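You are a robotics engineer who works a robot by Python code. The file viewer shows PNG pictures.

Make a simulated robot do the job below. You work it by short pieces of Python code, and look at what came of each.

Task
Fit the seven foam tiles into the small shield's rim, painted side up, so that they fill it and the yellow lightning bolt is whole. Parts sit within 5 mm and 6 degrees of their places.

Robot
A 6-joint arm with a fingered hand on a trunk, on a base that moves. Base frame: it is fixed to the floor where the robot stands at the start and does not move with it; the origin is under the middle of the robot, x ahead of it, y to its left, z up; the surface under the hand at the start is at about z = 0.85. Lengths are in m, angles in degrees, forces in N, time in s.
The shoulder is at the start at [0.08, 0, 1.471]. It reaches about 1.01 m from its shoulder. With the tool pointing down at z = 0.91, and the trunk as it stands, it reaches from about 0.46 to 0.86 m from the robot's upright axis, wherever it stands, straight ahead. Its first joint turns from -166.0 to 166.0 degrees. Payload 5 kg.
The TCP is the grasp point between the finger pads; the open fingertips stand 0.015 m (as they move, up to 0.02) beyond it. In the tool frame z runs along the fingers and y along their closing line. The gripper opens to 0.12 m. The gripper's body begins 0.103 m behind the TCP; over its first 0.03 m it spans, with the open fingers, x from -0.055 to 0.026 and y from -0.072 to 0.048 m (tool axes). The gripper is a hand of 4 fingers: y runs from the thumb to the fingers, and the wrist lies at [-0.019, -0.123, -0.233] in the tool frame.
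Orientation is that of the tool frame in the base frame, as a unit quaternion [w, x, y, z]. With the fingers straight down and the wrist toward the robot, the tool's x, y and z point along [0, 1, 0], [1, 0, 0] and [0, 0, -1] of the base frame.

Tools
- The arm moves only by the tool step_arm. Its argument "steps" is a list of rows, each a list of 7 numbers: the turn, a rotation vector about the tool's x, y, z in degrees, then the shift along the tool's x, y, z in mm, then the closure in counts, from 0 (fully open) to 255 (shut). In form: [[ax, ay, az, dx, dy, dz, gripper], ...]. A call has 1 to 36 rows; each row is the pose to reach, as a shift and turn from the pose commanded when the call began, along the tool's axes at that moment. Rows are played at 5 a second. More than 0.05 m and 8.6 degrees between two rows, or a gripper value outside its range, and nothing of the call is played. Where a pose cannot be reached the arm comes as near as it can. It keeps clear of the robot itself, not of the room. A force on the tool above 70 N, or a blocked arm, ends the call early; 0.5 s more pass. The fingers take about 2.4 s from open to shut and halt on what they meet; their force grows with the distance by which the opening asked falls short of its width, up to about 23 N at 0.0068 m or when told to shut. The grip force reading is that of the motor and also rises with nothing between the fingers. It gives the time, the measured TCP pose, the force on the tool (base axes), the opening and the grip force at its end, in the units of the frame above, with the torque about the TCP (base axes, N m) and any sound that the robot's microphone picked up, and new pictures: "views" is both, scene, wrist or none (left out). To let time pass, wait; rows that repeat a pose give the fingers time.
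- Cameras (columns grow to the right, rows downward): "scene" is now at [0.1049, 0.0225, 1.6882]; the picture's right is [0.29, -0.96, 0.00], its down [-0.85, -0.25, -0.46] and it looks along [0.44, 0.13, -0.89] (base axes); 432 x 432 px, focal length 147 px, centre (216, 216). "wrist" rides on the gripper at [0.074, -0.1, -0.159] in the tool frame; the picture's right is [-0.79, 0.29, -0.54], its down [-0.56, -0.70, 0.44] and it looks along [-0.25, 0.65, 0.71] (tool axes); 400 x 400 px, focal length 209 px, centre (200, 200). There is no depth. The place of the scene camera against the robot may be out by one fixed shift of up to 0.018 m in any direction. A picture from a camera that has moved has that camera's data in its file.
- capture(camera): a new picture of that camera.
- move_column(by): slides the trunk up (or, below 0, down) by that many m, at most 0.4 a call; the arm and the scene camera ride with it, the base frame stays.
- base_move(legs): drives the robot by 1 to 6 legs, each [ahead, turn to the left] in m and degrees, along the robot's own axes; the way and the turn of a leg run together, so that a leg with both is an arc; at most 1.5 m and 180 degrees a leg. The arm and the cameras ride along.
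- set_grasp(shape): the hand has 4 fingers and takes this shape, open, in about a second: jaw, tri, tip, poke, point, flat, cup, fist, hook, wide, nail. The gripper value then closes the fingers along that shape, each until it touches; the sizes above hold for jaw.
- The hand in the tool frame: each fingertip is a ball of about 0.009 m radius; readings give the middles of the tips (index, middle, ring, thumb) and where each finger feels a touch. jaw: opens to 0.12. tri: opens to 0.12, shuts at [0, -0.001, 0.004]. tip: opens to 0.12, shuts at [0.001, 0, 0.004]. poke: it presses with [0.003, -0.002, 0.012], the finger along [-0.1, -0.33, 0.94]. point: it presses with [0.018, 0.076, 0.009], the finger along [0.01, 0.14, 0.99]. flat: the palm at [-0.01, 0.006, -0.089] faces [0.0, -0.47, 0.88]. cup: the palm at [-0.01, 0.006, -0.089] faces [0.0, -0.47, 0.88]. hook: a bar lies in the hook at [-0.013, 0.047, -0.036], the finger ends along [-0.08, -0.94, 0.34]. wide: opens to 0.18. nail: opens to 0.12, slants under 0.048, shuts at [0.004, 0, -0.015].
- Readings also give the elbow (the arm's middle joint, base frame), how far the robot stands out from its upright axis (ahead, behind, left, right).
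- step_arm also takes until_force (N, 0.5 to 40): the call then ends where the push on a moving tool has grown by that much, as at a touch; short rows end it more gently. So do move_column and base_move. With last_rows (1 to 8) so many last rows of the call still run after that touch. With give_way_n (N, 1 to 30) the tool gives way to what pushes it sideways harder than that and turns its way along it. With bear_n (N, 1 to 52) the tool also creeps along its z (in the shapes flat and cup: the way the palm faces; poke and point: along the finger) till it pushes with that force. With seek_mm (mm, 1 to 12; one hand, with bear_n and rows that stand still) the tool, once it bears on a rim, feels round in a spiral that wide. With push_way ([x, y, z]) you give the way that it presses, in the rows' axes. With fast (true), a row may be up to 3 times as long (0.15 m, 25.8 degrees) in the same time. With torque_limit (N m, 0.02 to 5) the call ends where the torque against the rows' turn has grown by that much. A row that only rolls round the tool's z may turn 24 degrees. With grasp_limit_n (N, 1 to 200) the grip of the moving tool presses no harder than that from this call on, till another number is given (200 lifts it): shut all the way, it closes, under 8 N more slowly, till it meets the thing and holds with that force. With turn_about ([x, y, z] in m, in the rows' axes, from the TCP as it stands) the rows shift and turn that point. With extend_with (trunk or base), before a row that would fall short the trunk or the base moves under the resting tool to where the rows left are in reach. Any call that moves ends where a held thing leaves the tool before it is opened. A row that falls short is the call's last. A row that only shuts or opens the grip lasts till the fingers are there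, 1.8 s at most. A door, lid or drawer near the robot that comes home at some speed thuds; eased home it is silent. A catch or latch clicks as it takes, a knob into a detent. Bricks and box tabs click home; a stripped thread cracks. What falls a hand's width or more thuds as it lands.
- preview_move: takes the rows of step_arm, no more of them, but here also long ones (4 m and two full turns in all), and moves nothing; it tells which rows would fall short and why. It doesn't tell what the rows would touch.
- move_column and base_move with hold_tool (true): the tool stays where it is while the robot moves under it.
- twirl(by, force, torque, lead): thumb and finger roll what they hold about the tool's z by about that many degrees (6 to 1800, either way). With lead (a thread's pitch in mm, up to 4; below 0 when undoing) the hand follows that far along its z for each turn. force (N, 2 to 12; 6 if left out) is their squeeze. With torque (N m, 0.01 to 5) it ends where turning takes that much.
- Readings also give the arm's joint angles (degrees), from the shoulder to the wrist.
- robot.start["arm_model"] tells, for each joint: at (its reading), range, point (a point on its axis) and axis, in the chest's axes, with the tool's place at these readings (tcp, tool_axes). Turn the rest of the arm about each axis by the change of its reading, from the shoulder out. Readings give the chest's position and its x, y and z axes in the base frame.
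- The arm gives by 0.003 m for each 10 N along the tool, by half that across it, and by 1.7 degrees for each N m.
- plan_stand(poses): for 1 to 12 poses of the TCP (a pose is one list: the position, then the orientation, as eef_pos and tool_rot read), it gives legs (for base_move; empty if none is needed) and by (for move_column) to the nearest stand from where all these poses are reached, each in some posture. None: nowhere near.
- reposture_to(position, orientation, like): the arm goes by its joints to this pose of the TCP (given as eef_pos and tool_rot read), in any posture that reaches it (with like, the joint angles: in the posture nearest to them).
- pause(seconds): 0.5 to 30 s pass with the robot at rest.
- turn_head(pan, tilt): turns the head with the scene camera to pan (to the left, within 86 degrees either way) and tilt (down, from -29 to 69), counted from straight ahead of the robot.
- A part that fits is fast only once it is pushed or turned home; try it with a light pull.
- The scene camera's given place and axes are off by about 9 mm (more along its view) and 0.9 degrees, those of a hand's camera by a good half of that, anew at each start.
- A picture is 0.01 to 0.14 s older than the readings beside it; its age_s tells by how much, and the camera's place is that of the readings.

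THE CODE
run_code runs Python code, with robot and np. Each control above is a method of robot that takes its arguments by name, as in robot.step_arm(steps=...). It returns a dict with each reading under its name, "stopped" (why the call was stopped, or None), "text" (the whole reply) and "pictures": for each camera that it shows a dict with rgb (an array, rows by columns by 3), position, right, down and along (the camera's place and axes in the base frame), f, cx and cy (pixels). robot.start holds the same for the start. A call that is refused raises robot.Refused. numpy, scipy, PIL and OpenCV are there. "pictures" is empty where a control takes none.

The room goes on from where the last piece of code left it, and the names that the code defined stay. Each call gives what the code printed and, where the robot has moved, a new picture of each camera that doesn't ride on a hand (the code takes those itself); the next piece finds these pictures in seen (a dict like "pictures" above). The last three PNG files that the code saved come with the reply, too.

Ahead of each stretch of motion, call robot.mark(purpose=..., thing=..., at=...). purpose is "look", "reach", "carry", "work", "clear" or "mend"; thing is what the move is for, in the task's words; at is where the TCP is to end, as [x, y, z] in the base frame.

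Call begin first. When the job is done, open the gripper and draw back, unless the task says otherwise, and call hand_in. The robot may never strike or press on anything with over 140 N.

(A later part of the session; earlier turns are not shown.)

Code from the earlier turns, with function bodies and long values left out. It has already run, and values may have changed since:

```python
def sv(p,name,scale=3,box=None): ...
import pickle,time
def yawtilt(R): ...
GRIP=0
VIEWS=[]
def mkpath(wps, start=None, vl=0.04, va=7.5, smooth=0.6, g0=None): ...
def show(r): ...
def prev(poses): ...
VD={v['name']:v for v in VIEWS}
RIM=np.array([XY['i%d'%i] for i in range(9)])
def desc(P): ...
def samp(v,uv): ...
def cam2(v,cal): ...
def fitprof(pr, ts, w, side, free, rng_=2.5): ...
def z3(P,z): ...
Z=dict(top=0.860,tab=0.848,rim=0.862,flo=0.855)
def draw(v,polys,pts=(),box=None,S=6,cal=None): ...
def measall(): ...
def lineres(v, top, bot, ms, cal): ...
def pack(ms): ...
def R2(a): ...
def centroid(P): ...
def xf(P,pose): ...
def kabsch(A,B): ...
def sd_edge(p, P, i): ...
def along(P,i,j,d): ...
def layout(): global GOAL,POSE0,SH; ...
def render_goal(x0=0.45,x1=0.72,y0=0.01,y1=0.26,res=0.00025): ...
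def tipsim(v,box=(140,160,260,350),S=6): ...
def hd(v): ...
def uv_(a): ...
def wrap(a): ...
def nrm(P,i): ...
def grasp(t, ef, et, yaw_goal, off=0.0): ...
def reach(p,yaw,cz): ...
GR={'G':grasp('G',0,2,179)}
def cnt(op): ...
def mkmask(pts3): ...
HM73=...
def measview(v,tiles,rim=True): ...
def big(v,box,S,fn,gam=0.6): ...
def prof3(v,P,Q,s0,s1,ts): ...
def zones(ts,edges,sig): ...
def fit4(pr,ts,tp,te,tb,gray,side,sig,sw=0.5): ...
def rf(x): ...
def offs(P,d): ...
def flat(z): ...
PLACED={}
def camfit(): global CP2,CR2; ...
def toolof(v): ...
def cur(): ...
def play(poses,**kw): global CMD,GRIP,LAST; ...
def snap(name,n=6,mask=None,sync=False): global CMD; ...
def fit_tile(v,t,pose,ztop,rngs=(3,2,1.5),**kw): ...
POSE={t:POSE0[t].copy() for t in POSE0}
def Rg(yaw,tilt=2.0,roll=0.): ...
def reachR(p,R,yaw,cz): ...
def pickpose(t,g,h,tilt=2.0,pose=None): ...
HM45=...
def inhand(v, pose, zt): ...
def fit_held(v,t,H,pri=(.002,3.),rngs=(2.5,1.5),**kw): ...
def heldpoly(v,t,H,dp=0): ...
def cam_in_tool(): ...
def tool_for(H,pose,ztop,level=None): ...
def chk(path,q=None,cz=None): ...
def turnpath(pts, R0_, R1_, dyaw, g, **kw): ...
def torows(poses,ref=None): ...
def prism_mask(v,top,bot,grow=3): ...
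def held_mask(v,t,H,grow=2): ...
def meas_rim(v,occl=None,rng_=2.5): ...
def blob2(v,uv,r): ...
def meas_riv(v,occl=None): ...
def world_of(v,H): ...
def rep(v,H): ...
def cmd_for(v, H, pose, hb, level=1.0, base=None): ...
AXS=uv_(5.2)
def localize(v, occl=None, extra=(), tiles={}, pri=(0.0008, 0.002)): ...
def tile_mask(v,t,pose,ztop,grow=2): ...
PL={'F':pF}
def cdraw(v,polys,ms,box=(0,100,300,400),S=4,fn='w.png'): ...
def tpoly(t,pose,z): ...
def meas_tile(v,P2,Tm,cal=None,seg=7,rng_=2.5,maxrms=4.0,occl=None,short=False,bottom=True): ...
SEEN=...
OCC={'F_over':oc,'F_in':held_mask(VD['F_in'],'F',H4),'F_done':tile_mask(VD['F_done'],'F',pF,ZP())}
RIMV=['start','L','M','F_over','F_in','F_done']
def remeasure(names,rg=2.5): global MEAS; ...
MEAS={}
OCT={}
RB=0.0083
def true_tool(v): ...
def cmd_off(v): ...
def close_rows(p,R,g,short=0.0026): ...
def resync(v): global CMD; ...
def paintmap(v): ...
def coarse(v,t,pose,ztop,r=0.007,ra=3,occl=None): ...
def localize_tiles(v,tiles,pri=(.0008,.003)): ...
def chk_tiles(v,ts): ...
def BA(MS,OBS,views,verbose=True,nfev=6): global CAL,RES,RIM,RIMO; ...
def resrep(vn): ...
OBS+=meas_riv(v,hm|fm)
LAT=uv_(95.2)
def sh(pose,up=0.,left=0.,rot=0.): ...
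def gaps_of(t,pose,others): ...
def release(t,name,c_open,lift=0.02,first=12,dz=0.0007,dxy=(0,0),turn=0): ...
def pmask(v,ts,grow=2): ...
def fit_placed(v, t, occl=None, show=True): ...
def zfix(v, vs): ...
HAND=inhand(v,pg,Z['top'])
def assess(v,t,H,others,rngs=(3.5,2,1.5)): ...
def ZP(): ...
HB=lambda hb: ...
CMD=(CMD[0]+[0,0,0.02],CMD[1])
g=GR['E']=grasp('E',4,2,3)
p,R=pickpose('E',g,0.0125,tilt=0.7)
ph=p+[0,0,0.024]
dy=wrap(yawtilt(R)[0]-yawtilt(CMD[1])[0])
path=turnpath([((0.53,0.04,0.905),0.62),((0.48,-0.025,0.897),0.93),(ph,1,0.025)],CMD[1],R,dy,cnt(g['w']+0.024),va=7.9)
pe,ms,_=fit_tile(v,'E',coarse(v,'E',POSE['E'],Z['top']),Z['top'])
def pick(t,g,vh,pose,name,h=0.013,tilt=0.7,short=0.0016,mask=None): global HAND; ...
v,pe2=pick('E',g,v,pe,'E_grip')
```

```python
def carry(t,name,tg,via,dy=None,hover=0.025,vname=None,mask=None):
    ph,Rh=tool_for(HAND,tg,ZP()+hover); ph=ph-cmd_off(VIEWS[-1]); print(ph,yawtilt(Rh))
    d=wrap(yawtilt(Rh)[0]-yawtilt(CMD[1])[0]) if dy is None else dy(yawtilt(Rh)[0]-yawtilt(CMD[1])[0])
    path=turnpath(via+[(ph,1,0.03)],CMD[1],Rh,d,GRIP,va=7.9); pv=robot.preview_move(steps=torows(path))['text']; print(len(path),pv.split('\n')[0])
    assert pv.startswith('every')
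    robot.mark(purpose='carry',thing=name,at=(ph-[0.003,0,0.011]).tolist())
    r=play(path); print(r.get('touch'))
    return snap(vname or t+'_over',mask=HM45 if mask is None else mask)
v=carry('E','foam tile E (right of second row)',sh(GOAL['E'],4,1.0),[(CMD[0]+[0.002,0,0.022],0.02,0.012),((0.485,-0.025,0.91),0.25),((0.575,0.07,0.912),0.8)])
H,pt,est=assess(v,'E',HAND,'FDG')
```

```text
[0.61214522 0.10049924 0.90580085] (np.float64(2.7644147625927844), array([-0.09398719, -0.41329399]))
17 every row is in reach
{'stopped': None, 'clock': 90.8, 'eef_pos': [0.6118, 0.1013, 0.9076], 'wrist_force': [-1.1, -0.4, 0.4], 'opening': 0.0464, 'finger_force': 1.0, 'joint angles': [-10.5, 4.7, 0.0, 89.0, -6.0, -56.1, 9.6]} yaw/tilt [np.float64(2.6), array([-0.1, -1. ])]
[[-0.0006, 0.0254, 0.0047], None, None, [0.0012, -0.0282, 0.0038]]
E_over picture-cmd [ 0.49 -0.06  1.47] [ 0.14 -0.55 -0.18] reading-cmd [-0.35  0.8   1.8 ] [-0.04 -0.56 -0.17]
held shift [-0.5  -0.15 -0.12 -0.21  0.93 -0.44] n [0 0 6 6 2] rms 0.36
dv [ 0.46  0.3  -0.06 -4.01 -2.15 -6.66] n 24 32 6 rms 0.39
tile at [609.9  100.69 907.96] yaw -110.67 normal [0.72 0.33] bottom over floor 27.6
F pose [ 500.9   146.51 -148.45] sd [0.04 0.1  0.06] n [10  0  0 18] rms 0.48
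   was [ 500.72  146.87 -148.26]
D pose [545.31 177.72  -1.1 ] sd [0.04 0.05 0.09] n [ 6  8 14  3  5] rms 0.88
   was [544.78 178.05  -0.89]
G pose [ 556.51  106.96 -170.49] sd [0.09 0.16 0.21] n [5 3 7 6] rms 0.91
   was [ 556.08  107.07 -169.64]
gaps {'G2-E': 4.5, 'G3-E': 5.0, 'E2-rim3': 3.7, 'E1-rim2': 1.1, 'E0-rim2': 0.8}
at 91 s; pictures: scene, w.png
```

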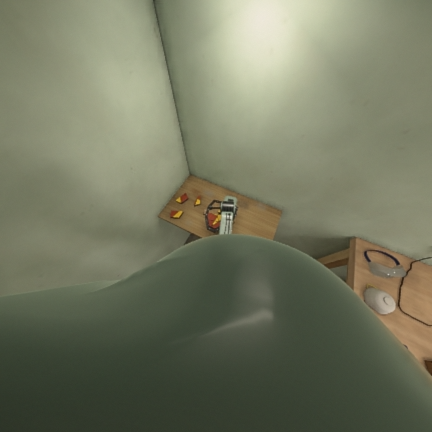

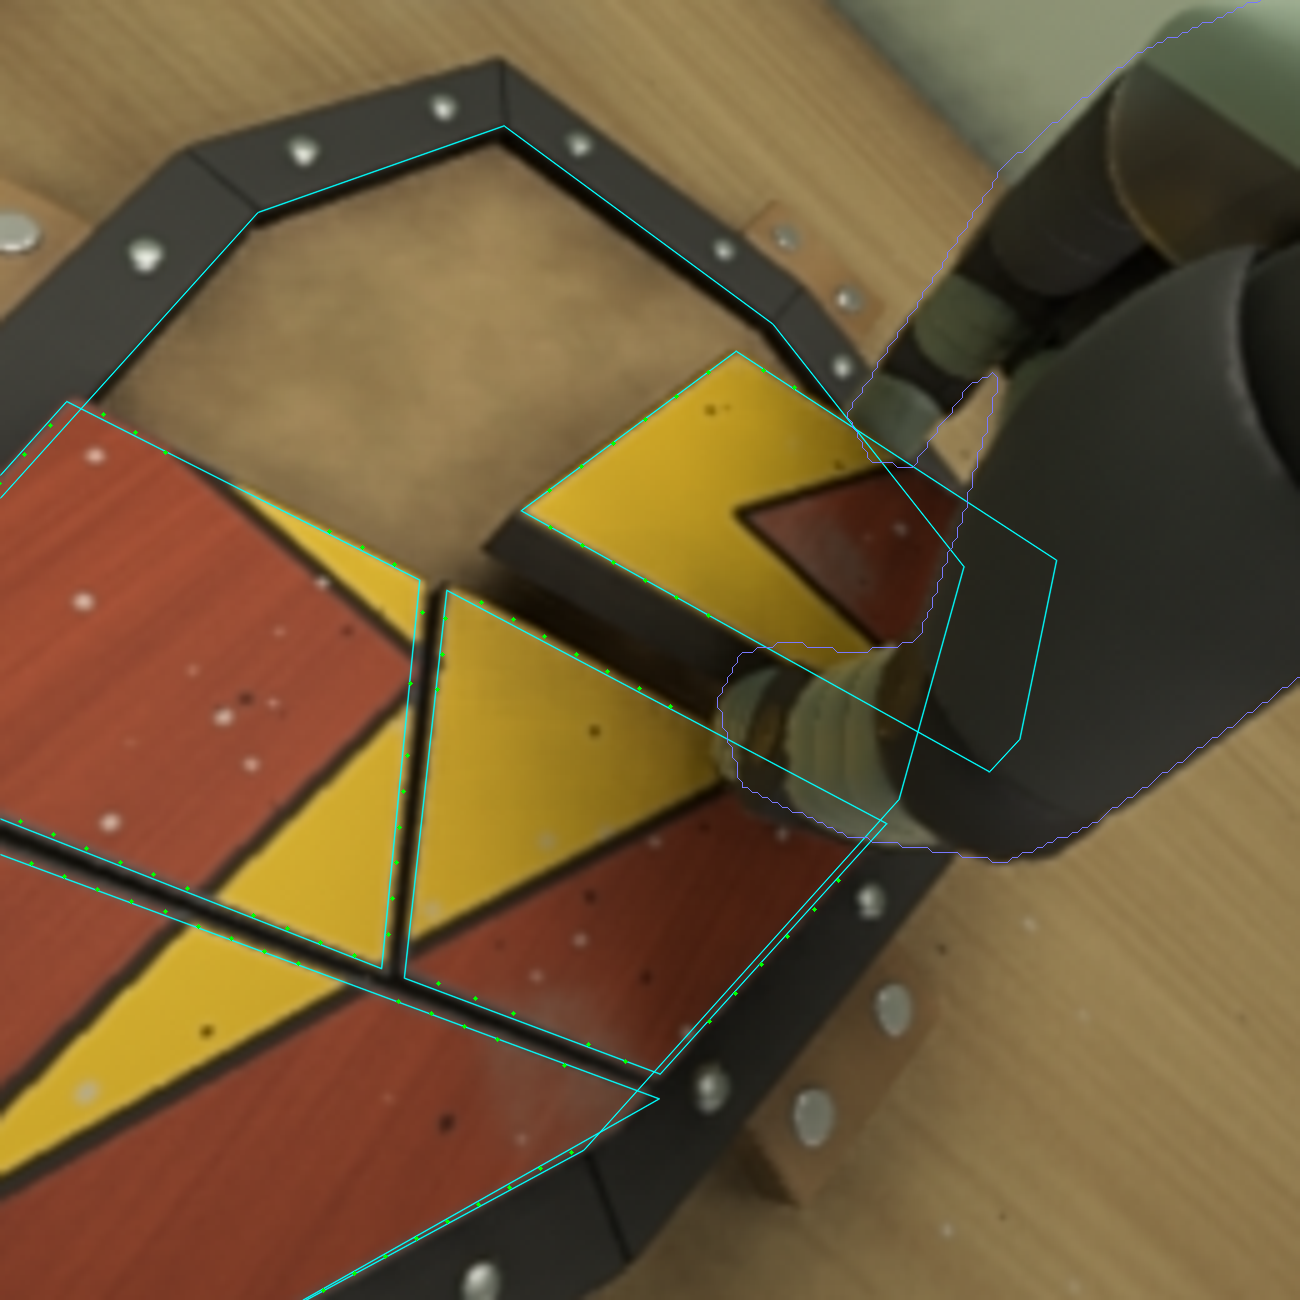

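```python
hm=held_mask(v,'E',H)
PLACED['Df']=est['D'].copy(); PLACED['Gf']=est['G'].copy()
SEEN.update({'D_done':['Ff','Df'],'G_done':['Gf'],'E_over':['Ff','Df','Gf'],'E_hov':['E']}); RIMV+=['D_done','G_done','E_over']
OCC['D_done']=pmask(VD['D_done'],'FD'); OCC['G_done']=pmask(VD['G_done'],'FDG'); OCC['E_over']=hm|pmask(v,'FDG')
for o in ('Ff','Df','Gf'): OCT['E_over',o]=hm
for vn in ('D_done','G_done','E_over'): OBS+=meas_riv(VD[vn],OCC[vn])
t0=time.time()
for it in range(2):
    remeasure(['D_done','G_done','E_over','E_hov'],2.0); BA(sum(MEAS.values(),[]),OBS,[VD[n] for n in SEEN],nfev=4)
print(time.time()-t0,PLACED); resrep('E_over'); layout()
for t in 'FDG': PL[t]=PLACED[t+'f'].copy(); print(desc(SH[t]))
for t in 'FDG': gaps_of(t,PL[t],PL)
```

```text
n 2272 cost 230.6 cal [-4.9 -0.9  2.8 -1.3 -8.5 -7.1 -1.   1.4] {'top': 0.8696, 'tab': 0.8507, 'rim': 0.8692, 'flo': 0.8624, 'riv': 0.8702, 'scr': 0.8665, 'ptop': 0.8817}
[('D_hov', [-0.1, -0.0, 0.5, 2.0, 0.7, -0.2]), ('D_grip', [-0.3, -0.0, 0.2, 1.5, -0.2, 0.2]), ('D_over', [1.2, 0.4, -0.1, 5.1, -4.8, -2.9]), ('D_done', [1.1, 0.2, 0.5, -1.9, -1.1, -3.3]), ('G_done', [-0.1, -0.6, 0.9, -0.1, -0.0, 1.6]), ('E_over', [-0.4, 0.0, -0.4, -1.5, -1.8, -4.7]), ('E_hov', [-0.2, 0.7, -0.0, 0.9, 0.9, -0.1])]
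n 2277 cost 228.0 cal [-4.9 -0.9  2.8 -1.3 -8.6 -7.2 -1.1  1.3] {'top': 0.8696, 'tab': 0.8506, 'rim': 0.8691, 'flo': 0.8624, 'riv': 0.8702, 'scr': 0.8665, 'ptop': 0.8817}
[('D_hov', [-0.0, -0.0, 0.5, 2.0, 0.8, -0.2]), ('D_grip', [-0.3, -0.0, 0.2, 1.5, -0.1, 0.2]), ('D_over', [1.2, 0.4, -0.1, 5.2, -4.7, -2.8]), ('D_done', [1.1, 0.2, 0.5, -1.8, -1.2, -3.3]), ('G_done', [-0.1, -0.7, 0.8, -0.4, 0.1, 1.3]), ('E_over', [-0.4, 0.0, -0.3, -1.5, -1.9, -4.6]), ('E_hov', [-0.2, 0.7, -0.0, 0.8, 0.8, -0.0])]
37.11522722244263 {'Gt': array([ 0.59727163, -0.17562734, -2.94158067]), 'Ff': array([   0.50047324,    0.14663523, -148.49439096]), 'Df': array([ 0.54478208,  0.17765595, -1.21696247]), 'Gf': array([   0.55615765,    0.10702033, -170.03214878])}
E_over Ff {(3, 0): -0.07, (0, 0): 0.01}
E_over Df {(4, 0): -0.02, (0, 0): -0.14, (2, 0): -0.09, (3, 0): -0.0, (1, 0): -0.01}
E_over Gf {(1, 0): 0.28, (2, 0): 0.01, (3, 0): 0.11, (0, 0): 0.02}
E_over in {(0, 1): 0.14, (8, 1): -0.04, (0, 0): 0.02, (7, 0): 0.09, (8, 0): -0.04}
E_over out {(4, 0): 0.37, (0, 0): 0.06, (7, 0): 0.02, (8, 0): -0.02, (3, 0): -0.16, (1, 0): -0.0}
gaps rim, tile [1.13817458 1.07302677]
[('F1in4', 1.0), ('F1in5', 0.9), ('F2in5', 1.5), ('F2in6', 1.5), ('F3in6', 0.5), ('D3in6', 1.1), ('D4in6', 1.1), ('D4in7', 1.2), ('D0in7', 1.2), ('D2F3', 0.9), ('D3F3', 1.1), ('G0F3', 1.4), ('G1F3', 0.8), ('G0in3', 1.2), ('G3in3', 1.2), ('G1D1', 1.1), ('G2D1', 1.1), ('B3in7', 1.0), ('B0in7', 1.2), ('D0B2', 1.2), ('D1B2', 0.7), ('B1E3', 1.1), ('B2E3', 1.0), ('G2E2', 1.0), ('G3E2', 1.3), ('E2in3', 1.4), ('E1in2', 0.5), ('E0in2', 1.3), ('A0in8', 1.1), ('A1in8', 1.2), ('A1in0', 1.5), ('A2in0', 0.8), ('B0A3', 1.2), ('B1A3', 0.7), ('E4A3', 1.2), ('C0in2', 1.1), ('C1in2', 1.1), ('C0in1', 1.9), ('C4in1', 0.8), ('C1E4', 1.6), ('C2E4', 0.8), ('C2A2',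 1.2), ('C3A2', 0.9)]
F [ 0.6816 -0.1479  0.    ] [   0.4997    0.1465 -149.3937]
D [ 0.5685 -0.0434  0.    ] [ 0.5438  0.1769 -1.5303]
G [ 0.5453 -0.1644  0.    ] [   0.5544    0.1065 -169.1465]
B [0.4953 0.4322 0.    ] [ 0.5992  0.1839 -7.1824]
E [ 0.4399 -0.0467  0.    ] [   0.6047    0.1006 -110.3068]
A [0.6319 0.4412 0.    ] [  0.6492   0.1729 120.4491]
C [0.6432 0.3269 0.    ] [   0.6511    0.0989 -106.4829]
area 3868 len [ 82.9  39.1  46.4 121.4] ang [ 39.  126.3 129.1  65.6]
area 3646 len [59.9 58.3 72.8 24.5 30.3] ang [ 87.8 113.9  65.7 113.4 159.2]
area 3753 len [43.9 58.2 97.9 60.9] ang [120.6 113.2  66.2  60. ]
gaps {'F1-rim4': 1.4, 'F1-rim5': 1.8, 'F2-rim5': 1.8, 'F2-rim6': 1.8, 'F3-rim6': 0.1, 'D2-F': 1.2, 'D3-F': 2.1, 'G0-F': 1.2, 'G1-F': 1.9}
gaps {'D3-rim6': 1.0, 'D4-rim6': 0.8, 'D4-rim7': 0.6, 'D0-rim7': 0.3, 'D2-F': 1.2, 'D3-F': 2.1, 'G1-D': 1.2, 'G2-D': 2.5}
gaps {'G0-F': 1.2, 'G1-F': 1.9, 'G0-rim3': 2.6, 'G3-rim3': 1.7, 'G1-D': 1.2, 'G2-D': 2.5}
at 91 s; pictures: none, as the robot has not moved
```

```python
def regrip_model(vg,t,pq):
    global HAND
    pq,_,_=fit_tile(vg,t,pq,Z['top'],rngs=(2,1.5)); HAND=inhand(vg,pq,Z['top'])
regrip_model(VD['E_grip'],'E',pe2)
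H,ms=fit_held(v,'E',HAND,pri=(.002,1.0),short=True); rep(v,H)
tg=sh(GOAL['E'],-1.2,0.7); gaps_of('E',tg,PL)
pa,Ra=cmd_for(v,H,sh(tg,5.0),0.021,0.7); pb,Rb=cmd_for(v,H,sh(tg,4.5),0.0155,0.7); pc,Rc=cmd_for(v,H,tg,0.0152,0.7); print(pc,yawtilt(Rc))
path=mkpath([(pa,Ra,GRIP,0.005),(pb,Rb,GRIP,0.004),(pc,Rc,GRIP,0.0015)],smooth=0.35)
r=play(path); print(r.get('touch'))
v=snap('E_in',mask=HM45)
H,pt,est=assess(v,'E',H,'FDG',rngs=(2.5,1.5)); print(tg); gaps_of('E',pt,est); gaps_of('G',est['G'],est)
```

```text
E pose [438.92 -46.15   0.21] sd [0.12 0.15 0.26] n [0 0 6 6 2] rms 0.12
held shift [-0.6  -0.14 -0.12  0.01  1.07 -0.44] n [0 0 6 6 3] rms 0.40
tile at [609.48 100.69 907.64] yaw -110.71 normal [ 0.71 -0.01] bottom over floor 27.2
gaps {'G2-E': -2.7, 'G3-E': -1.0, 'E2-rim3': 1.4, 'E1-rim2': 1.2, 'E0-rim2': 1.9}
[0.60610473 0.10104786 0.89378127] (np.float64(3.162835001210814), array([-0.09734532, -0.9087847 ]))
{'stopped': None, 'clock': 92.6, 'eef_pos': [0.6088, 0.1012, 0.8973], 'wrist_force': [2.5, -0.4, 4.8], 'opening': 0.0473, 'finger_force': 1.6, 'joint angles': [-10.6, 4.2, 0.0, 87.9, -5.7, -54.5, 9.3]} yaw/tilt [np.float64(3.1), array([ 0.2, -1. ])]
[[-0.0006, 0.0255, 0.005], None, None, [0.0025, -0.0338, 0.0105]]
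E_in picture-cmd [2.23 0.16 3.36] [ 0.19 -0.06 -0.01] reading-cmd [2.7  0.15 3.52] [ 0.29 -0.06 -0.08]
held shift [-1.95  0.8   4.95  0.67  3.52  0.72] n [0 0 6 6 2] rms 2.20
dv [ 0.12  0.73  0.27 -2.38  2.62  0.32] n 28 33 6 rms 0.45
tile at [603.81 102.33 903.4 ] yaw -109.74 normal [ 4.05 -0.71] bottom over floor 23.0
F pose [ 500.63  146.71 -148.56] sd [0.04 0.09 0.05] n [12  0  0 20] rms 0.56
   was [ 500.47  146.64 -148.49]
D pose [545.03 177.81  -1.18] sd [0.03 0.04 0.08] n [ 6  7 14  4  5] rms 0.71
   was [544.78 177.66  -1.22]
G pose [ 556.13  107.08 -170.41] sd [0.09 0.14 0.33] n [5 0 0 6] rms 0.35
   was [ 556.16  107.02 -170.03]
gaps {'G2-E': -2.8, 'G3-E': -0.0, 'E2-rim3': 2.5, 'E1-rim2': 2.1, 'E0-rim2': 3.3}
[   0.60342273    0.10121835 -110.3067983 ]
gaps {'G2-E': -3.1, 'G3-E': 0.3, 'E2-rim3': 2.5, 'E1-rim2': 2.1, 'E0-rim2': 3.3}
gaps {'G0-F': 0.9, 'G1-F': 1.9, 'G0-rim3': 2.8, 'G3-rim3': 1.4, 'G1-D': 1.1, 'G2-D': 2.7}
at 93 s; pictures: scene, w.png
```

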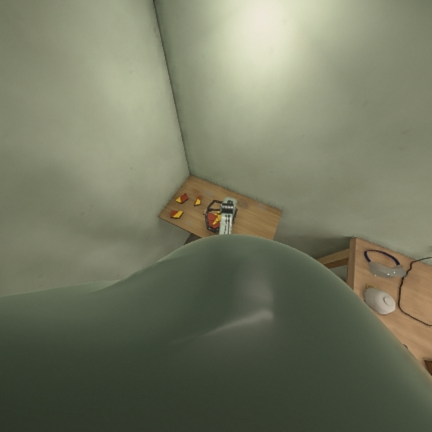

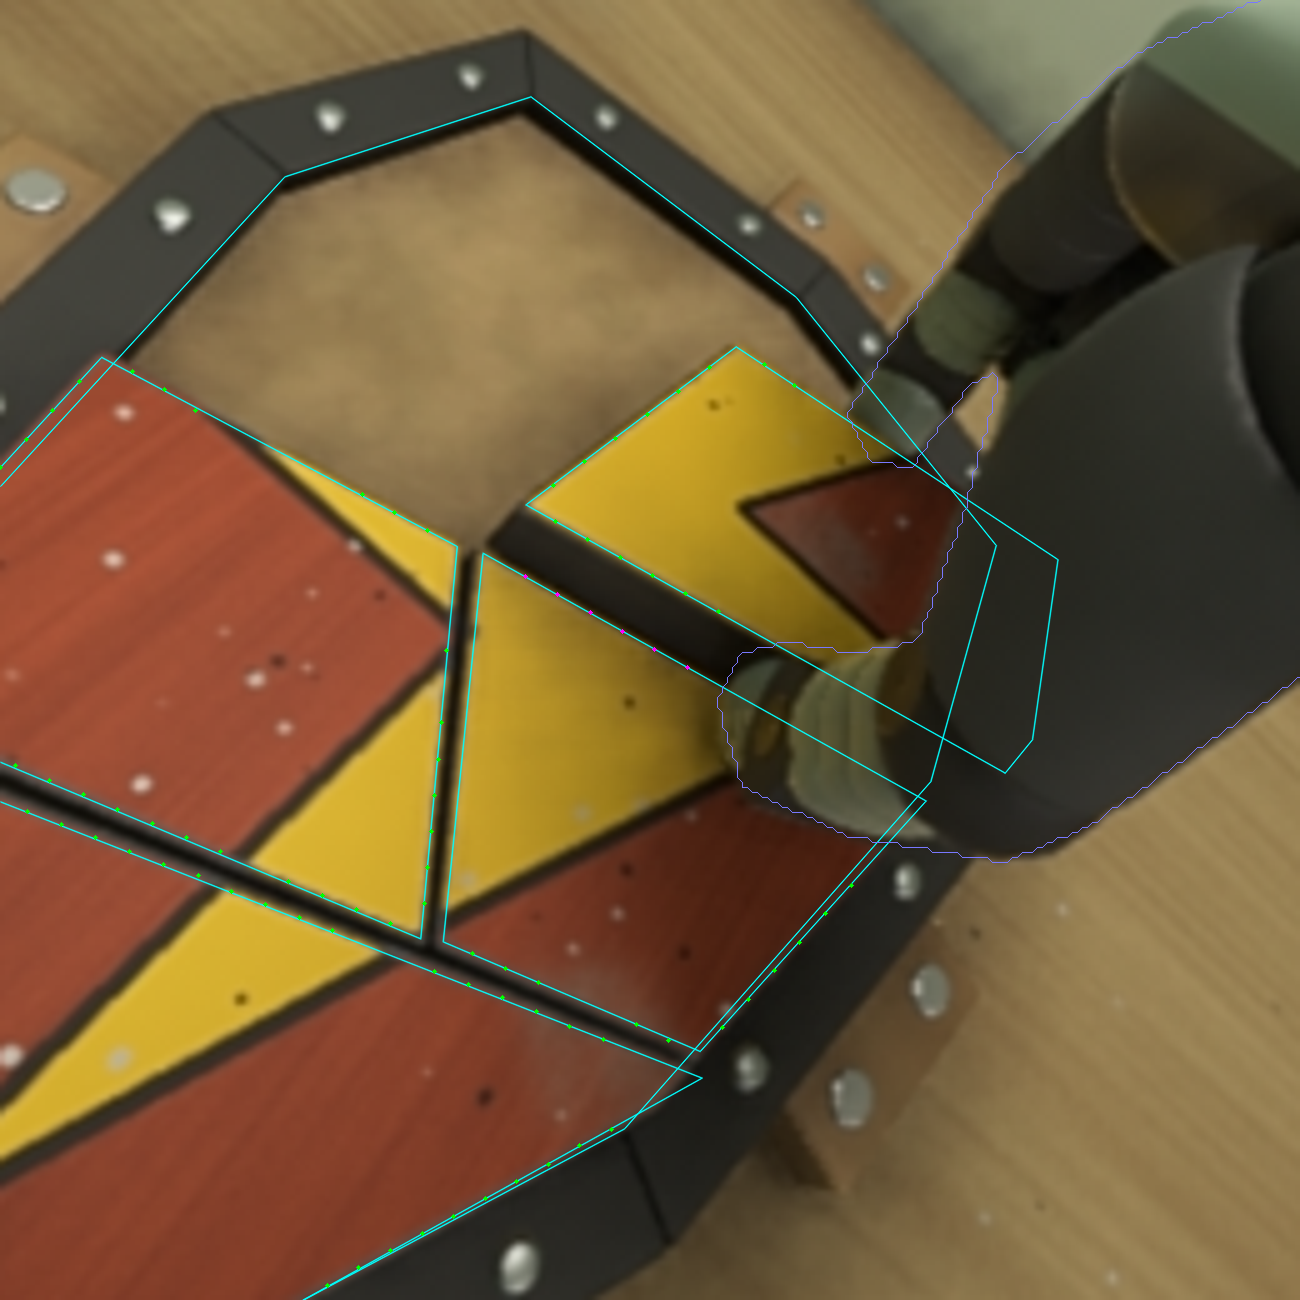

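```python
def assess(v,t,H,others,rngs=(3.5,2,1.5)):
    H,ms=fit_held(v,t,H,pri=(.002,1.0),rngs=rngs,short=True,bottom=False); hm=held_mask(v,t,H,0)
    localize(v,held_mask(v,t,H)|pmask(v,others),pri=(.002,.006)); pt=rep(v,H); polys=[heldpoly(v,t,H),z3(RIM,Z['rim'])]; est={}
    top=prism_mask(v,heldpoly(v,t,H),heldpoly(v,t,H,0.012),0)
    for o in others:
        ps_,m2,sd=fit_placed(v,o,top); ms=ms+m2; est[o]=ps_; polys.append(tpoly(o,ps_,ZP())); print('   was',np.round(PL[o]*[1e3,1e3,1],2))
    gaps_of(t,pt,{**PL,**est}); cdraw(v,polys,ms,box=(30,130,290,390),S=5)
    return H,pt,est
H,pt,est=assess(v,'E',HAND,'FDG'); print(tg)
big(v,(100,190,200,290),12,'a.png',0.55)
```

```text
held shift [ 1.05  0.01 -0.07 -0.59  1.08 -0.06] n [0 0 6 6 3] rms 0.40
dv [ 0.13  0.73  0.27 -2.39  2.63  0.32] n 28 33 6 rms 0.45
tile at [607.41 101.67 898.5 ] yaw -110.10 normal [0.54 0.54] bottom over floor 18.1
F pose [ 500.63  146.71 -148.56] sd [0.04 0.09 0.05] n [12  0  0 20] rms 0.56
   was [ 500.47  146.64 -148.49]
D pose [545.03 177.8   -1.18] sd [0.03 0.04 0.07] n [ 6  8 14  4  5] rms 0.72
   was [544.78 177.66  -1.22]
G pose [ 556.11  107.06 -170.12] sd [0.09 0.13 0.22] n [5 0 6 6] rms 0.44
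   was [ 556.16  107.02 -170.03]
gaps {'G2-E': 1.1, 'G3-E': 3.3, 'E2-rim3': 3.4, 'E1-rim2': 1.5, 'E0-rim2': 2.4}
[   0.60342273    0.10121835 -110.3067983 ]
at 93 s; pictures: w.png, a.png
```

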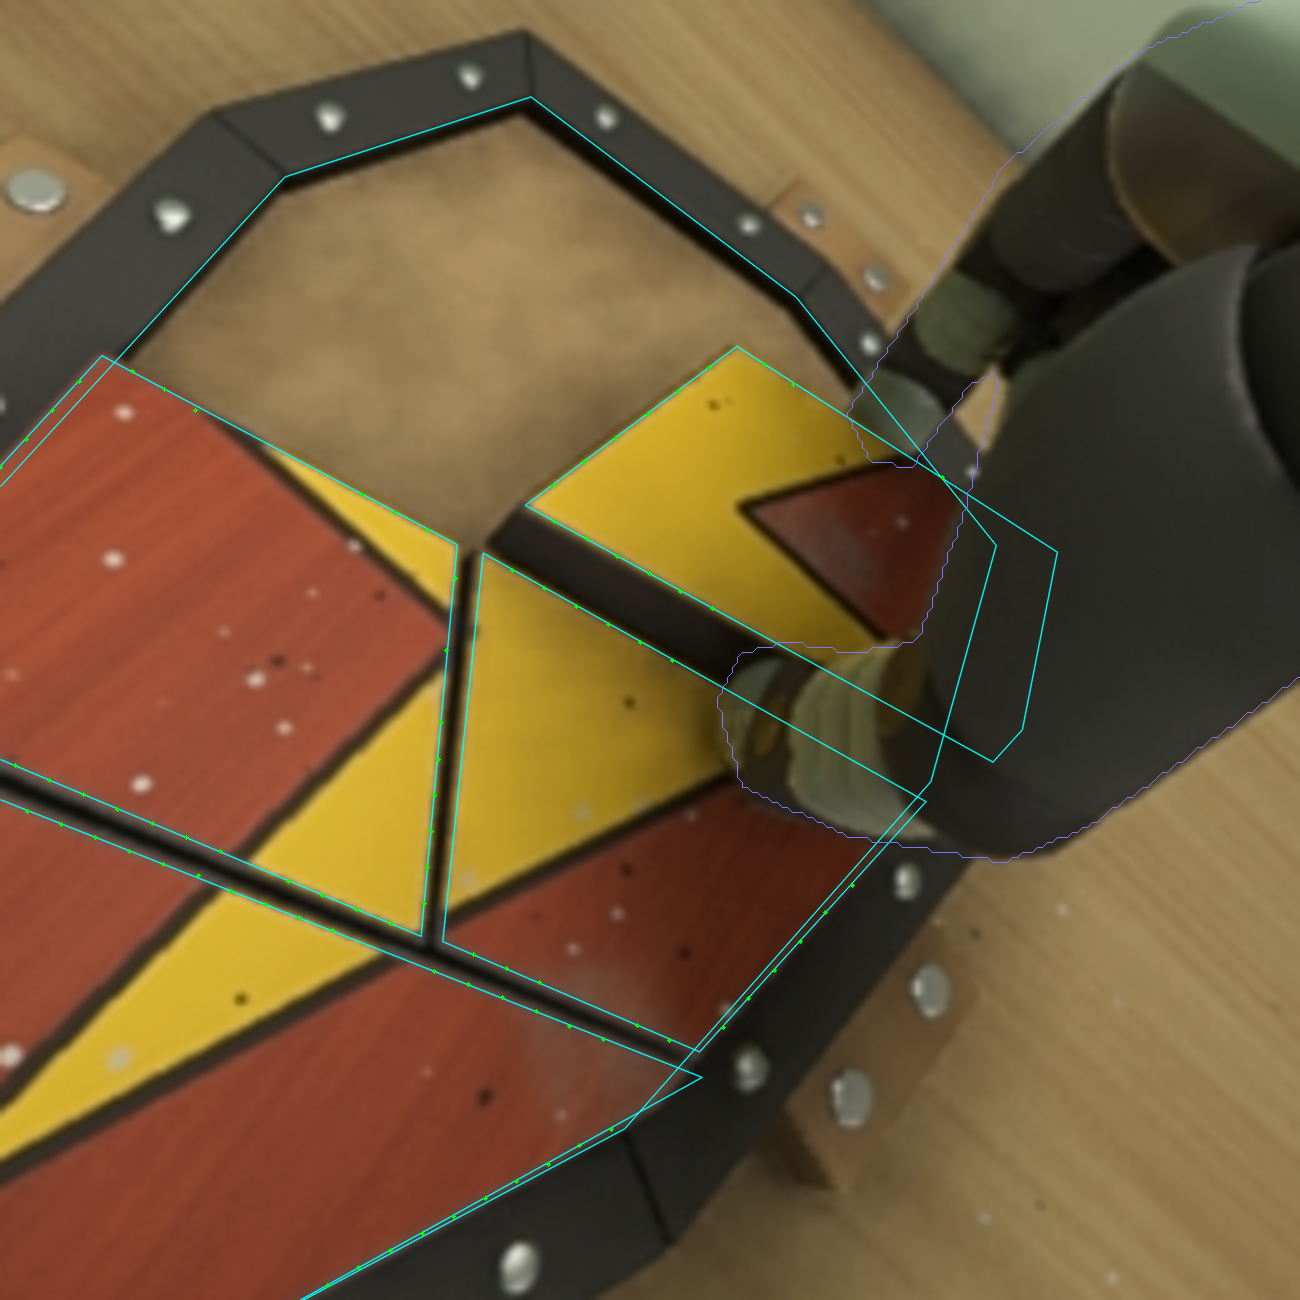

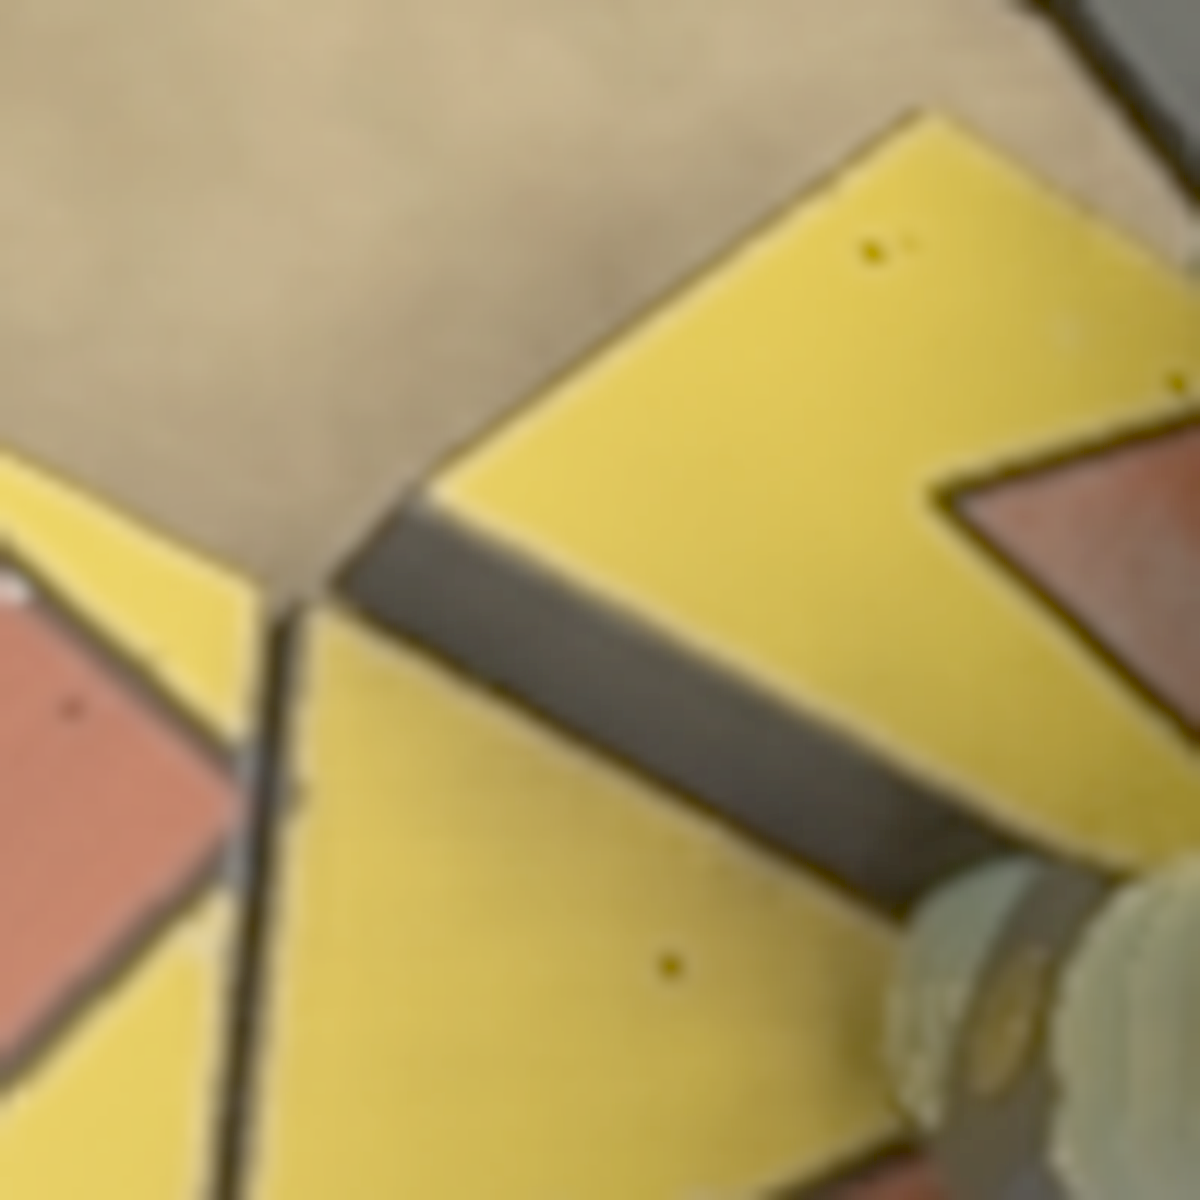

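```python
p0,Rc=CMD; off=np.array([0.0002,0.0004,0.0014])
robot.mark(purpose='work',thing='foam tile E (right of second row)',at=[0.594,0.1,0.885])
def index_pose(t,pose,edge,gap,yaw,tilt=-12,z=0.876,op=0.075,left=0.):
    # command that puts the index pad 'gap' off the given edge, on the line through the centroid
    W=xf(SH[t],pose); n=nrm(W,edge); c=pose[:2]+left*LAT; b=c+n*(-sd_edge(c,W,edge)+RB+gap); R=Rg(yaw,tilt)
    return np.r_[b,z]-R@np.array([0.0003,op/2+0.008,0.005])-off,R
q1=p0+np.r_[0.0022*AXS,0.0015]; q2=q1+[0,0,0.002]
pa,Ra=index_pose('E',pt,4,0.0045,4)
path=[(q1,Rc,GRIP-12),(q2,Rc,GRIP-30)]+mkpath([(q2+[0,0,0.002],Rc,105,0.006),(pa,Ra,cnt(0.075),0.006)],start=(q2,Rc),g0=GRIP-30,va=3.5,smooth=0.4)
for p_,R_,g_ in path:
    hw=(0.12*(1-g_/255))/2+0.009; print(np.round(p_+off+R_@[0,hw,0.014],4),np.round(p_+off+R_@[0,-hw,0.0145],4),round(g_))
r=play(path); print(r.get('touch'))
v=snap('E_drop',mask=HM73); PL['E']=pt.copy()
def survey(v,ts,box=(30,130,290,390),S=5):
    localize(v,pmask(v,PL),pri=(.002,.006)); ms=[]; est={}; sds={}
    for t in ts:
        ps_,m2,sd=fit_placed(v,t); ms+=m2; est[t]=ps_; sds[t]=sd
        d=ps_-GOAL[t]; print('   off goal: up %.1f left %.1f rot %.1f'%(d[:2]@AXS*1e3,d[:2]@LAT*1e3,wrap(d[2])))
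    cdraw(v,[tpoly(t,est[t],ZP()) for t in ts]+[z3(RIM,Z['rim'])],ms,box=box,S=S); return est
est=survey(v,'EGDF'); gaps_of('E',est['E'],est)
```

```text
[0.645  0.1036 0.8833] [0.5725 0.0996 0.8816] 139
[0.6492 0.1039 0.8853] [0.5683 0.0994 0.8835] 121
[0.6518 0.104  0.8861] [0.5652 0.0992 0.8847] 109
[0.6517 0.1043 0.8833] [0.5624 0.0991 0.8854] 103
[0.6502 0.1045 0.8786] [0.5601 0.0989 0.8855] 101
[0.6485 0.1047 0.8739] [0.558  0.0988 0.8856] 99
[0.6468 0.1049 0.8692] [0.5559 0.0987 0.8857] 97
[0.6459 0.105  0.867 ] [0.555  0.0987 0.8858] 96
{'stopped': None, 'clock': 94.7, 'eef_pos': [0.6039, 0.1008, 0.8923], 'wrist_force': [-0.5, -0.6, 0.4], 'opening': 0.0734, 'finger_force': 0.0, 'joint angles': [-9.7, 11.3, 0.0, 81.4, -2.8, -67.6, 6.6]} yaw/tilt [np.float64(3.6), array([-0.6, 11.8])]
None
E_drop picture-cmd [0.22 0.6  0.65] [ 0.11 -0.26 -0.29] reading-cmd [ 0.68 -0.84  3.35] [ 0.14 -0.22 -0.43]
dv [ 0.46 -1.31 -0.41 -0.68  0.58  0.62] n 28 39 6 rms 0.45
E pose [ 607.54  101.23 -109.95] sd [0.1  0.11 0.26] n [0 0 6 7 4] rms 0.40
   off goal: up 2.9 left 0.3 rot 0.4
G pose [ 556.2   107.24 -170.01] sd [0.06 0.09 0.19] n [5 8 8 2] rms 0.38
   off goal: up 1.9 left 0.6 rot -0.9
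D pose [544.88 177.57  -1.09] sd [0.03 0.04 0.08] n [ 6  7 13  4  5] rms 0.61
   off goal: up 1.2 left 0.6 rot 0.4
F pose [ 500.77  146.26 -148.39] sd [0.03 0.06 0.08] n [16  6  6 18] rms 0.88
   off goal: up 1.0 left -0.3 rot 1.0
gaps {'G2-E': 1.0, 'G3-E': 3.3, 'E2-rim3': 3.1, 'E1-rim2': 1.0, 'E0-rim2': 2.0}
at 95 s; pictures: scene, w.png
```

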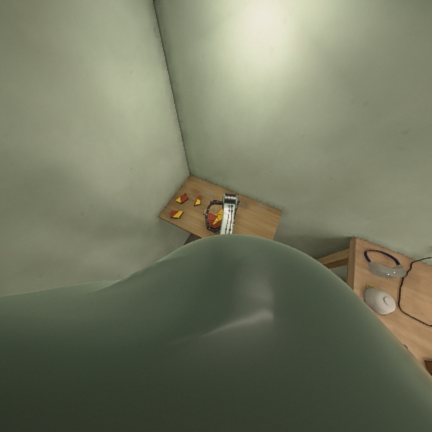

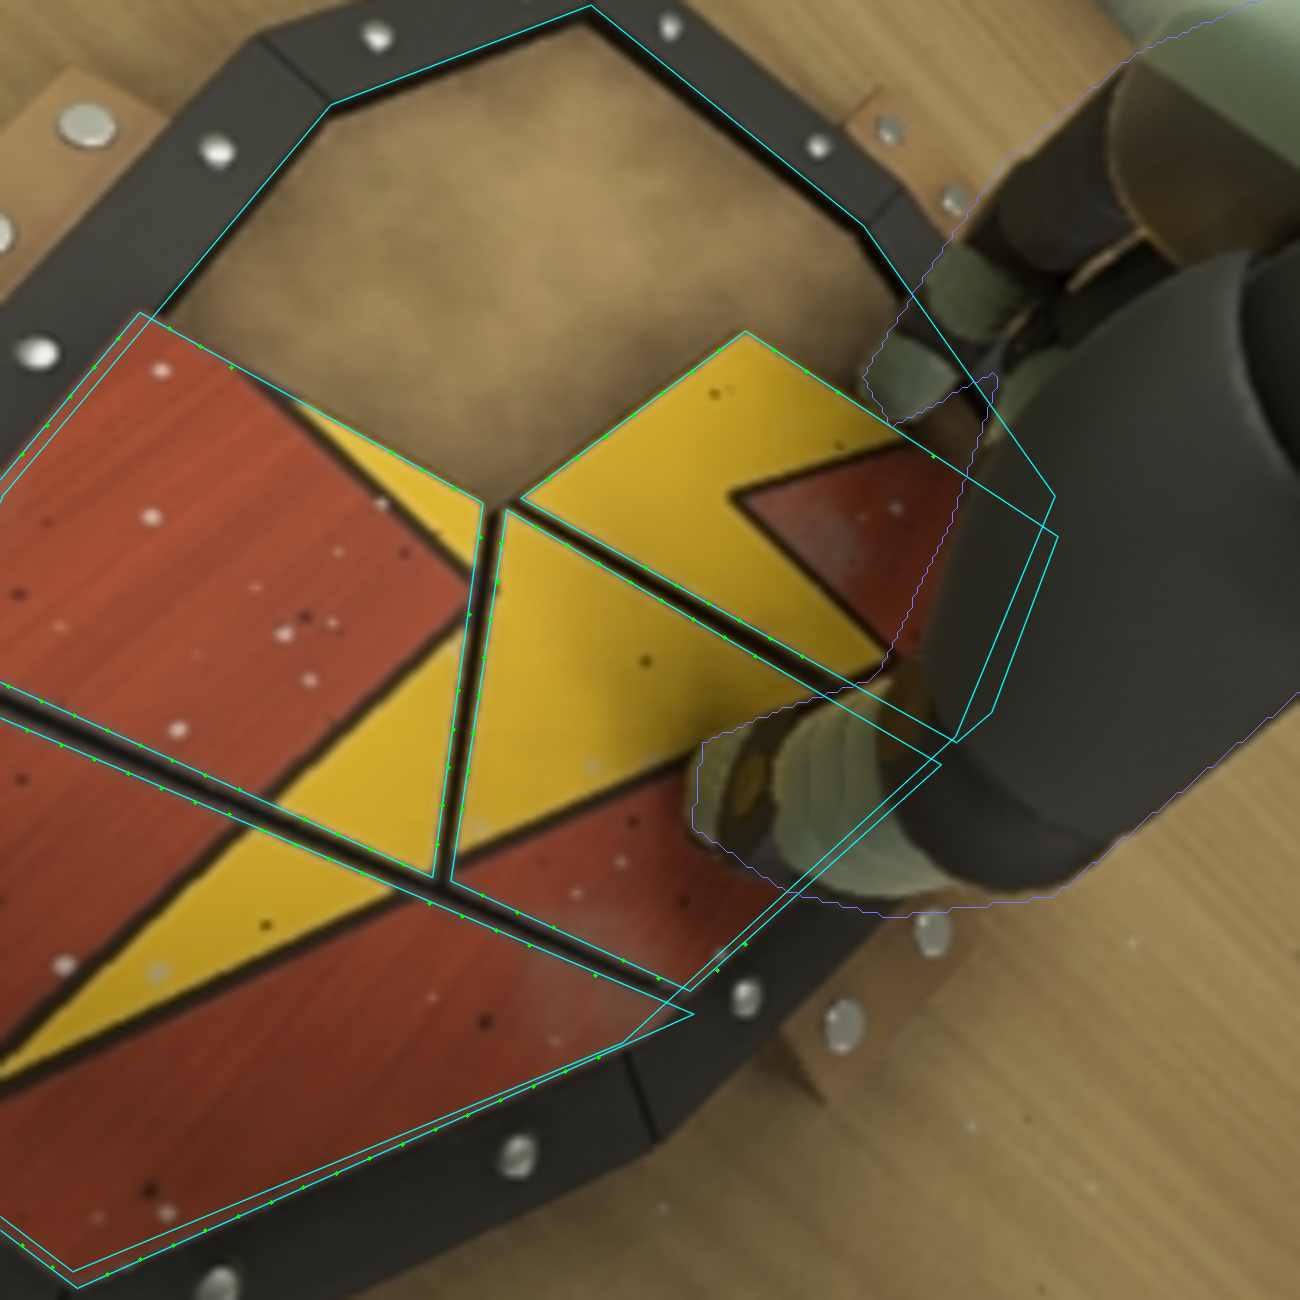

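```python
def nudge(dist,n=7,f=2.0,d=None):
    p0,Rc=CMD; d=-AXS if d is None else d
    s=np.array([0.2,0.42,0.6,0.74,0.86,0.95,1.0]) if n==7 else np.linspace(0,1,n+1)[1:]
    return play([(p0+np.r_[d*dist*k,0],Rc,GRIP) for k in s],until_force=f)
PL.update(est)
r=nudge(0.011); print(r.get('touch'))
v=snap('E_push',mask=HM73)
for t,u in (('E',-4),('G',-2.5),('F',-1)): PL[t]=coarse(v,t,sh(PL[t],u),ZP(),r=0.003,ra=1) if False else sh(PL[t],u)
est=survey(v,'EGDF')
for t in 'EGD': gaps_of(t,est[t],est)
```

```text
{'stopped': None, 'clock': 96.4, 'eef_pos': [0.5933, 0.1003, 0.8901], 'wrist_force': [1.1, 0.3, 0.2], 'opening': 0.0747, 'finger_force': 0.0, 'joint angles': [-9.8, 9.6, 0.0, 83.6, -2.9, -68.0, 6.7]} yaw/tilt [np.float64(3.6), array([-0.7, 11.7])]
[[0.0002, 0.039, 0.0066], None, None, None]
E_push picture-cmd [ 0.97  0.05 -0.31] [ 0.06 -0.32 -0.36] reading-cmd [ 1.03 -0.34  1.15] [ 0.06 -0.3  -0.42]
dv [ 0.28 -0.92  0.74  2.01 -0.69  0.66] n 26 43 7 rms 0.47
E pose [ 603.21  101.21 -110.14] sd [0.18 0.12 0.32] n [0 0 1 6 2] rms 0.17
   off goal: up -1.4 left 0.7 rot 0.2
G pose [ 553.73  107.23 -169.51] sd [0.1  0.27 0.41] n [5 3 4 0] rms 0.23
   off goal: up -0.6 left 0.8 rot -0.4
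D pose [544.71 177.61  -1.22] sd [0.04 0.04 0.1 ] n [ 6  7 13  4  4] rms 0.62
   off goal: up 1.0 left 0.7 rot 0.3
F pose [ 499.6   146.41 -149.56] sd [0.03 0.06 0.07] n [15  8 10 19] rms 1.12
   off goal: up -0.1 left -0.0 rot -0.2
gaps {'G2-E': -0.3, 'G3-E': 0.9, 'E2-rim3': 1.3, 'E1-rim2': 1.1, 'E0-rim2': 2.0}
gaps {'G0-F': 1.0, 'G1-F': 0.5, 'G0-rim3': 1.7, 'G3-rim3': 1.3, 'G1-D': 0.0, 'G2-D': 0.7, 'G2-E': -0.3, 'G3-E': 0.9}
gaps {'D3-rim6': 1.0, 'D4-rim6': 0.9, 'D4-rim7': 0.6, 'D0-rim7': 0.4, 'D2-F': 2.3, 'D3-F': 1.9, 'G1-D': 0.0, 'G2-D': 0.7}
at 96 s; pictures: scene, w.png
```

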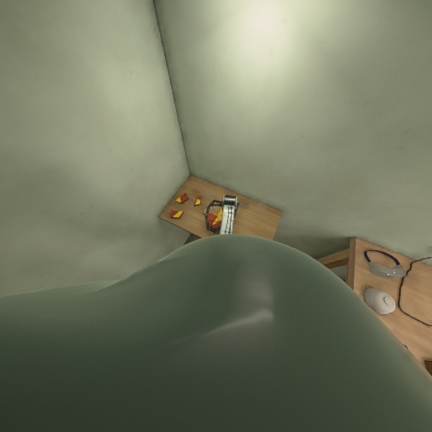

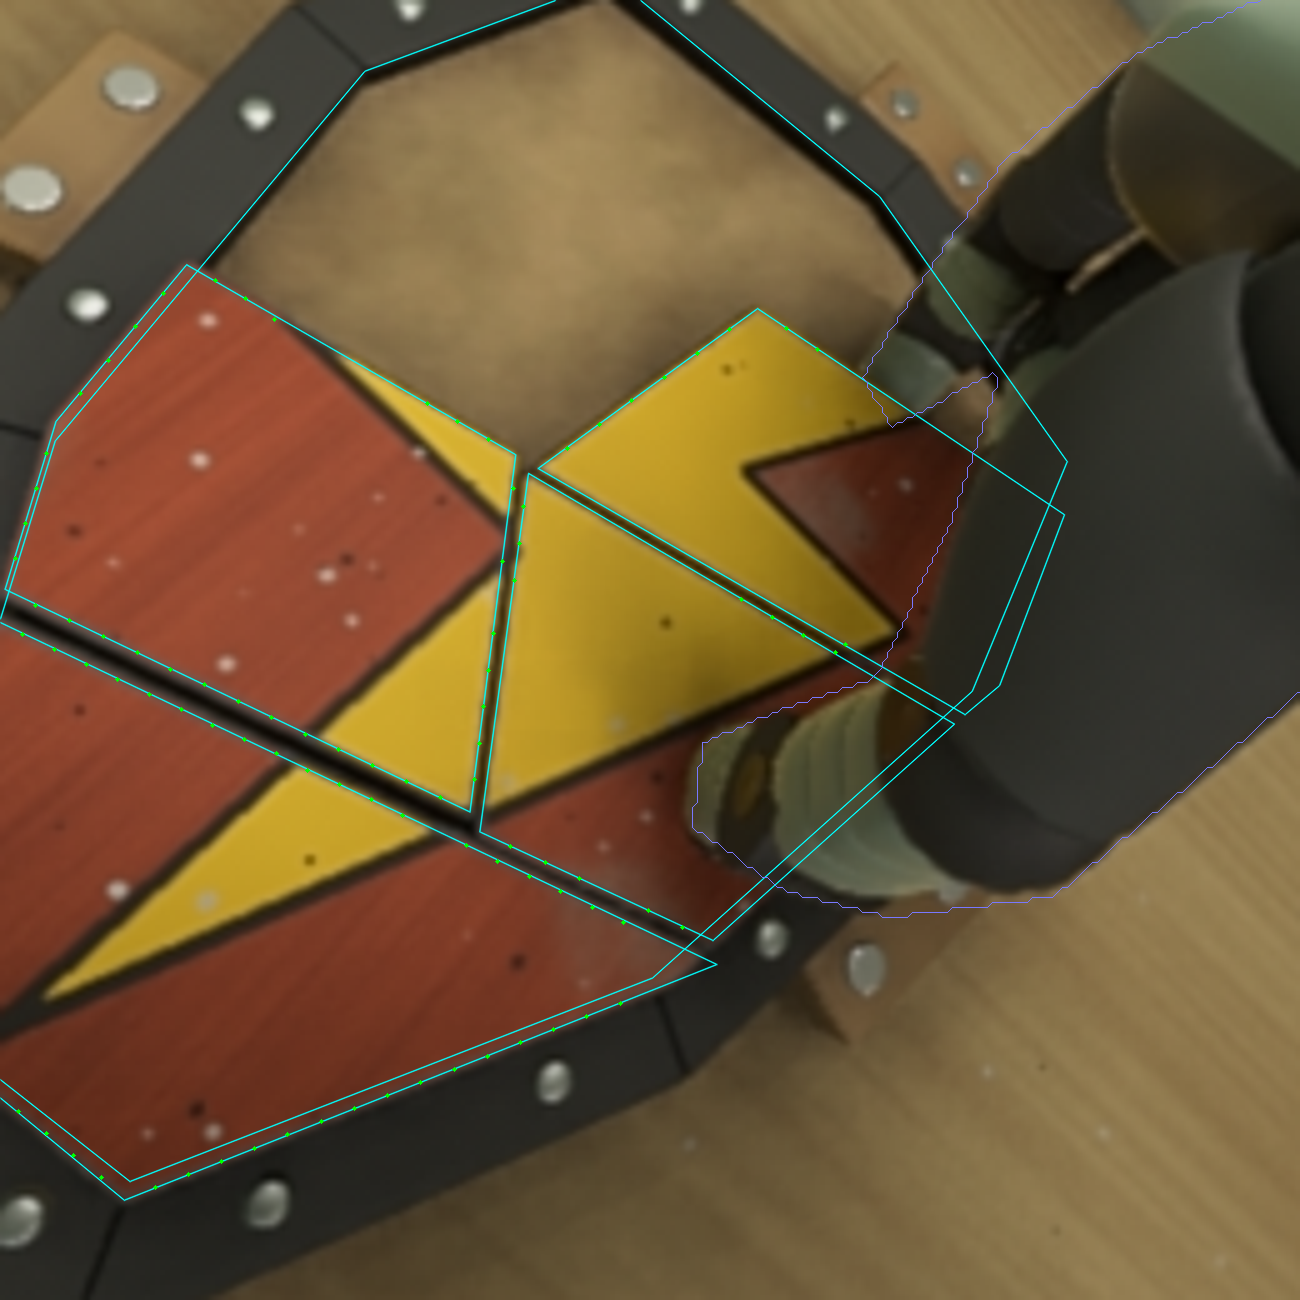

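```python
PL.update(est); POSE.update({t:POSE0[t].copy() for t in 'ABC'})
g=GR['B']=grasp('B',0,2,5.3); print(g); resync(v)
p,R=pickpose('B',g,0.013,tilt=0); ph=p+[0,0,0.028+0.086]
p0,Rc=CMD; dy=wrap(yawtilt(R)[0]-yawtilt(Rc)[0])
path=turnpath([(p0+np.r_[0.003*AXS,0.025],0.1,0.014),((0.56,0.25,0.965),0.6),(ph,1)],Rc,R,dy,cnt(g['w']+0.024)); prev(path)
assert robot.preview_move(steps=torows(path))['text'].startswith('every')
robot.mark(purpose='reach',thing='foam tile B (left of second row)',at=p.tolist())
r=play(path)
v=snap('B_high',mask=HM73); sv(v,'a.png',2)
LAST=robot.move_column(by=-0.086); show(LAST); print(LAST['chest position']); CMD=(CMD[0]-[0,0,0.086],CMD[1])
v=snap('B_hov',mask=HM73)
pb_,ms,_=fit_tile(v,'B',coarse(v,'B',POSE['B'],Z['top']),Z['top']); print(POSE['B'])
cdraw(v,[tpoly('B',pb_,Z['top'])],ms,box=(0,100,300,400),S=4)
```

```text
{'c': array([-0.00137549, -0.00024921]), 'a': np.float64(12.482449319520686), 'w': np.float64(0.052338612857258965), 'info': 'fric 0 -0 margins [37.6 46.7] [25.4 36. ]'}
13 every row is in reach
fingertips at the last pose, as now bent (base frame): [[0.54, 0.442, 0.977], [0.493, 0.42, 1.038], [0.493, 0.398, 1.048], [0.449, 0.422, 0.978]]
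{'stopped': None, 'clock': 99.3, 'eef_pos': [0.494, 0.4331, 0.9819], 'wrist_force': [0.6, -0.2, 1.1], 'opening': 0.0765, 'finger_force': 0.0, 'joint angles': [-52.7, 15.9, 0.0, 86.9, -24.5, -74.4, 41.1]} yaw/tilt [np.float64(12.2), array([-0.3, -0.5])]
B_high picture-cmd [ 0.31  0.08 -1.09] [-0.34 -0.44 -0.2 ] reading-cmd [-0.55  1.52 -0.24] [-0.27 -0.52 -0.3 ]
{'stopped': None, 'clock': 100.9, 'eef_pos': [0.4945, 0.4312, 0.8973], 'wrist_force': [-0.4, 0.0, 1.0], 'opening': 0.0765, 'finger_force': 0.0, 'joint angles': [-52.6, 15.9, 0.0, 87.3, -24.3, -74.5, 40.9]} yaw/tilt [np.float64(12.2), array([-0.3, -0.5])]
[0.0005, 0.0005, 1.4707]
B_hov picture-cmd [ 0.48 -0.32 -0.76] [-0.14 -0.35 -0.29] reading-cmd [-0.05 -0.38  1.16] [-0.27 -0.52 -0.3 ]
B pose [495.05 431.69  -0.26] sd [0.14 0.15 0.42] n [7 0 4 5] rms 0.98
[0.49532871 0.43220581 0.        ]
at 101 s; pictures: scene, a.png, w.png
```

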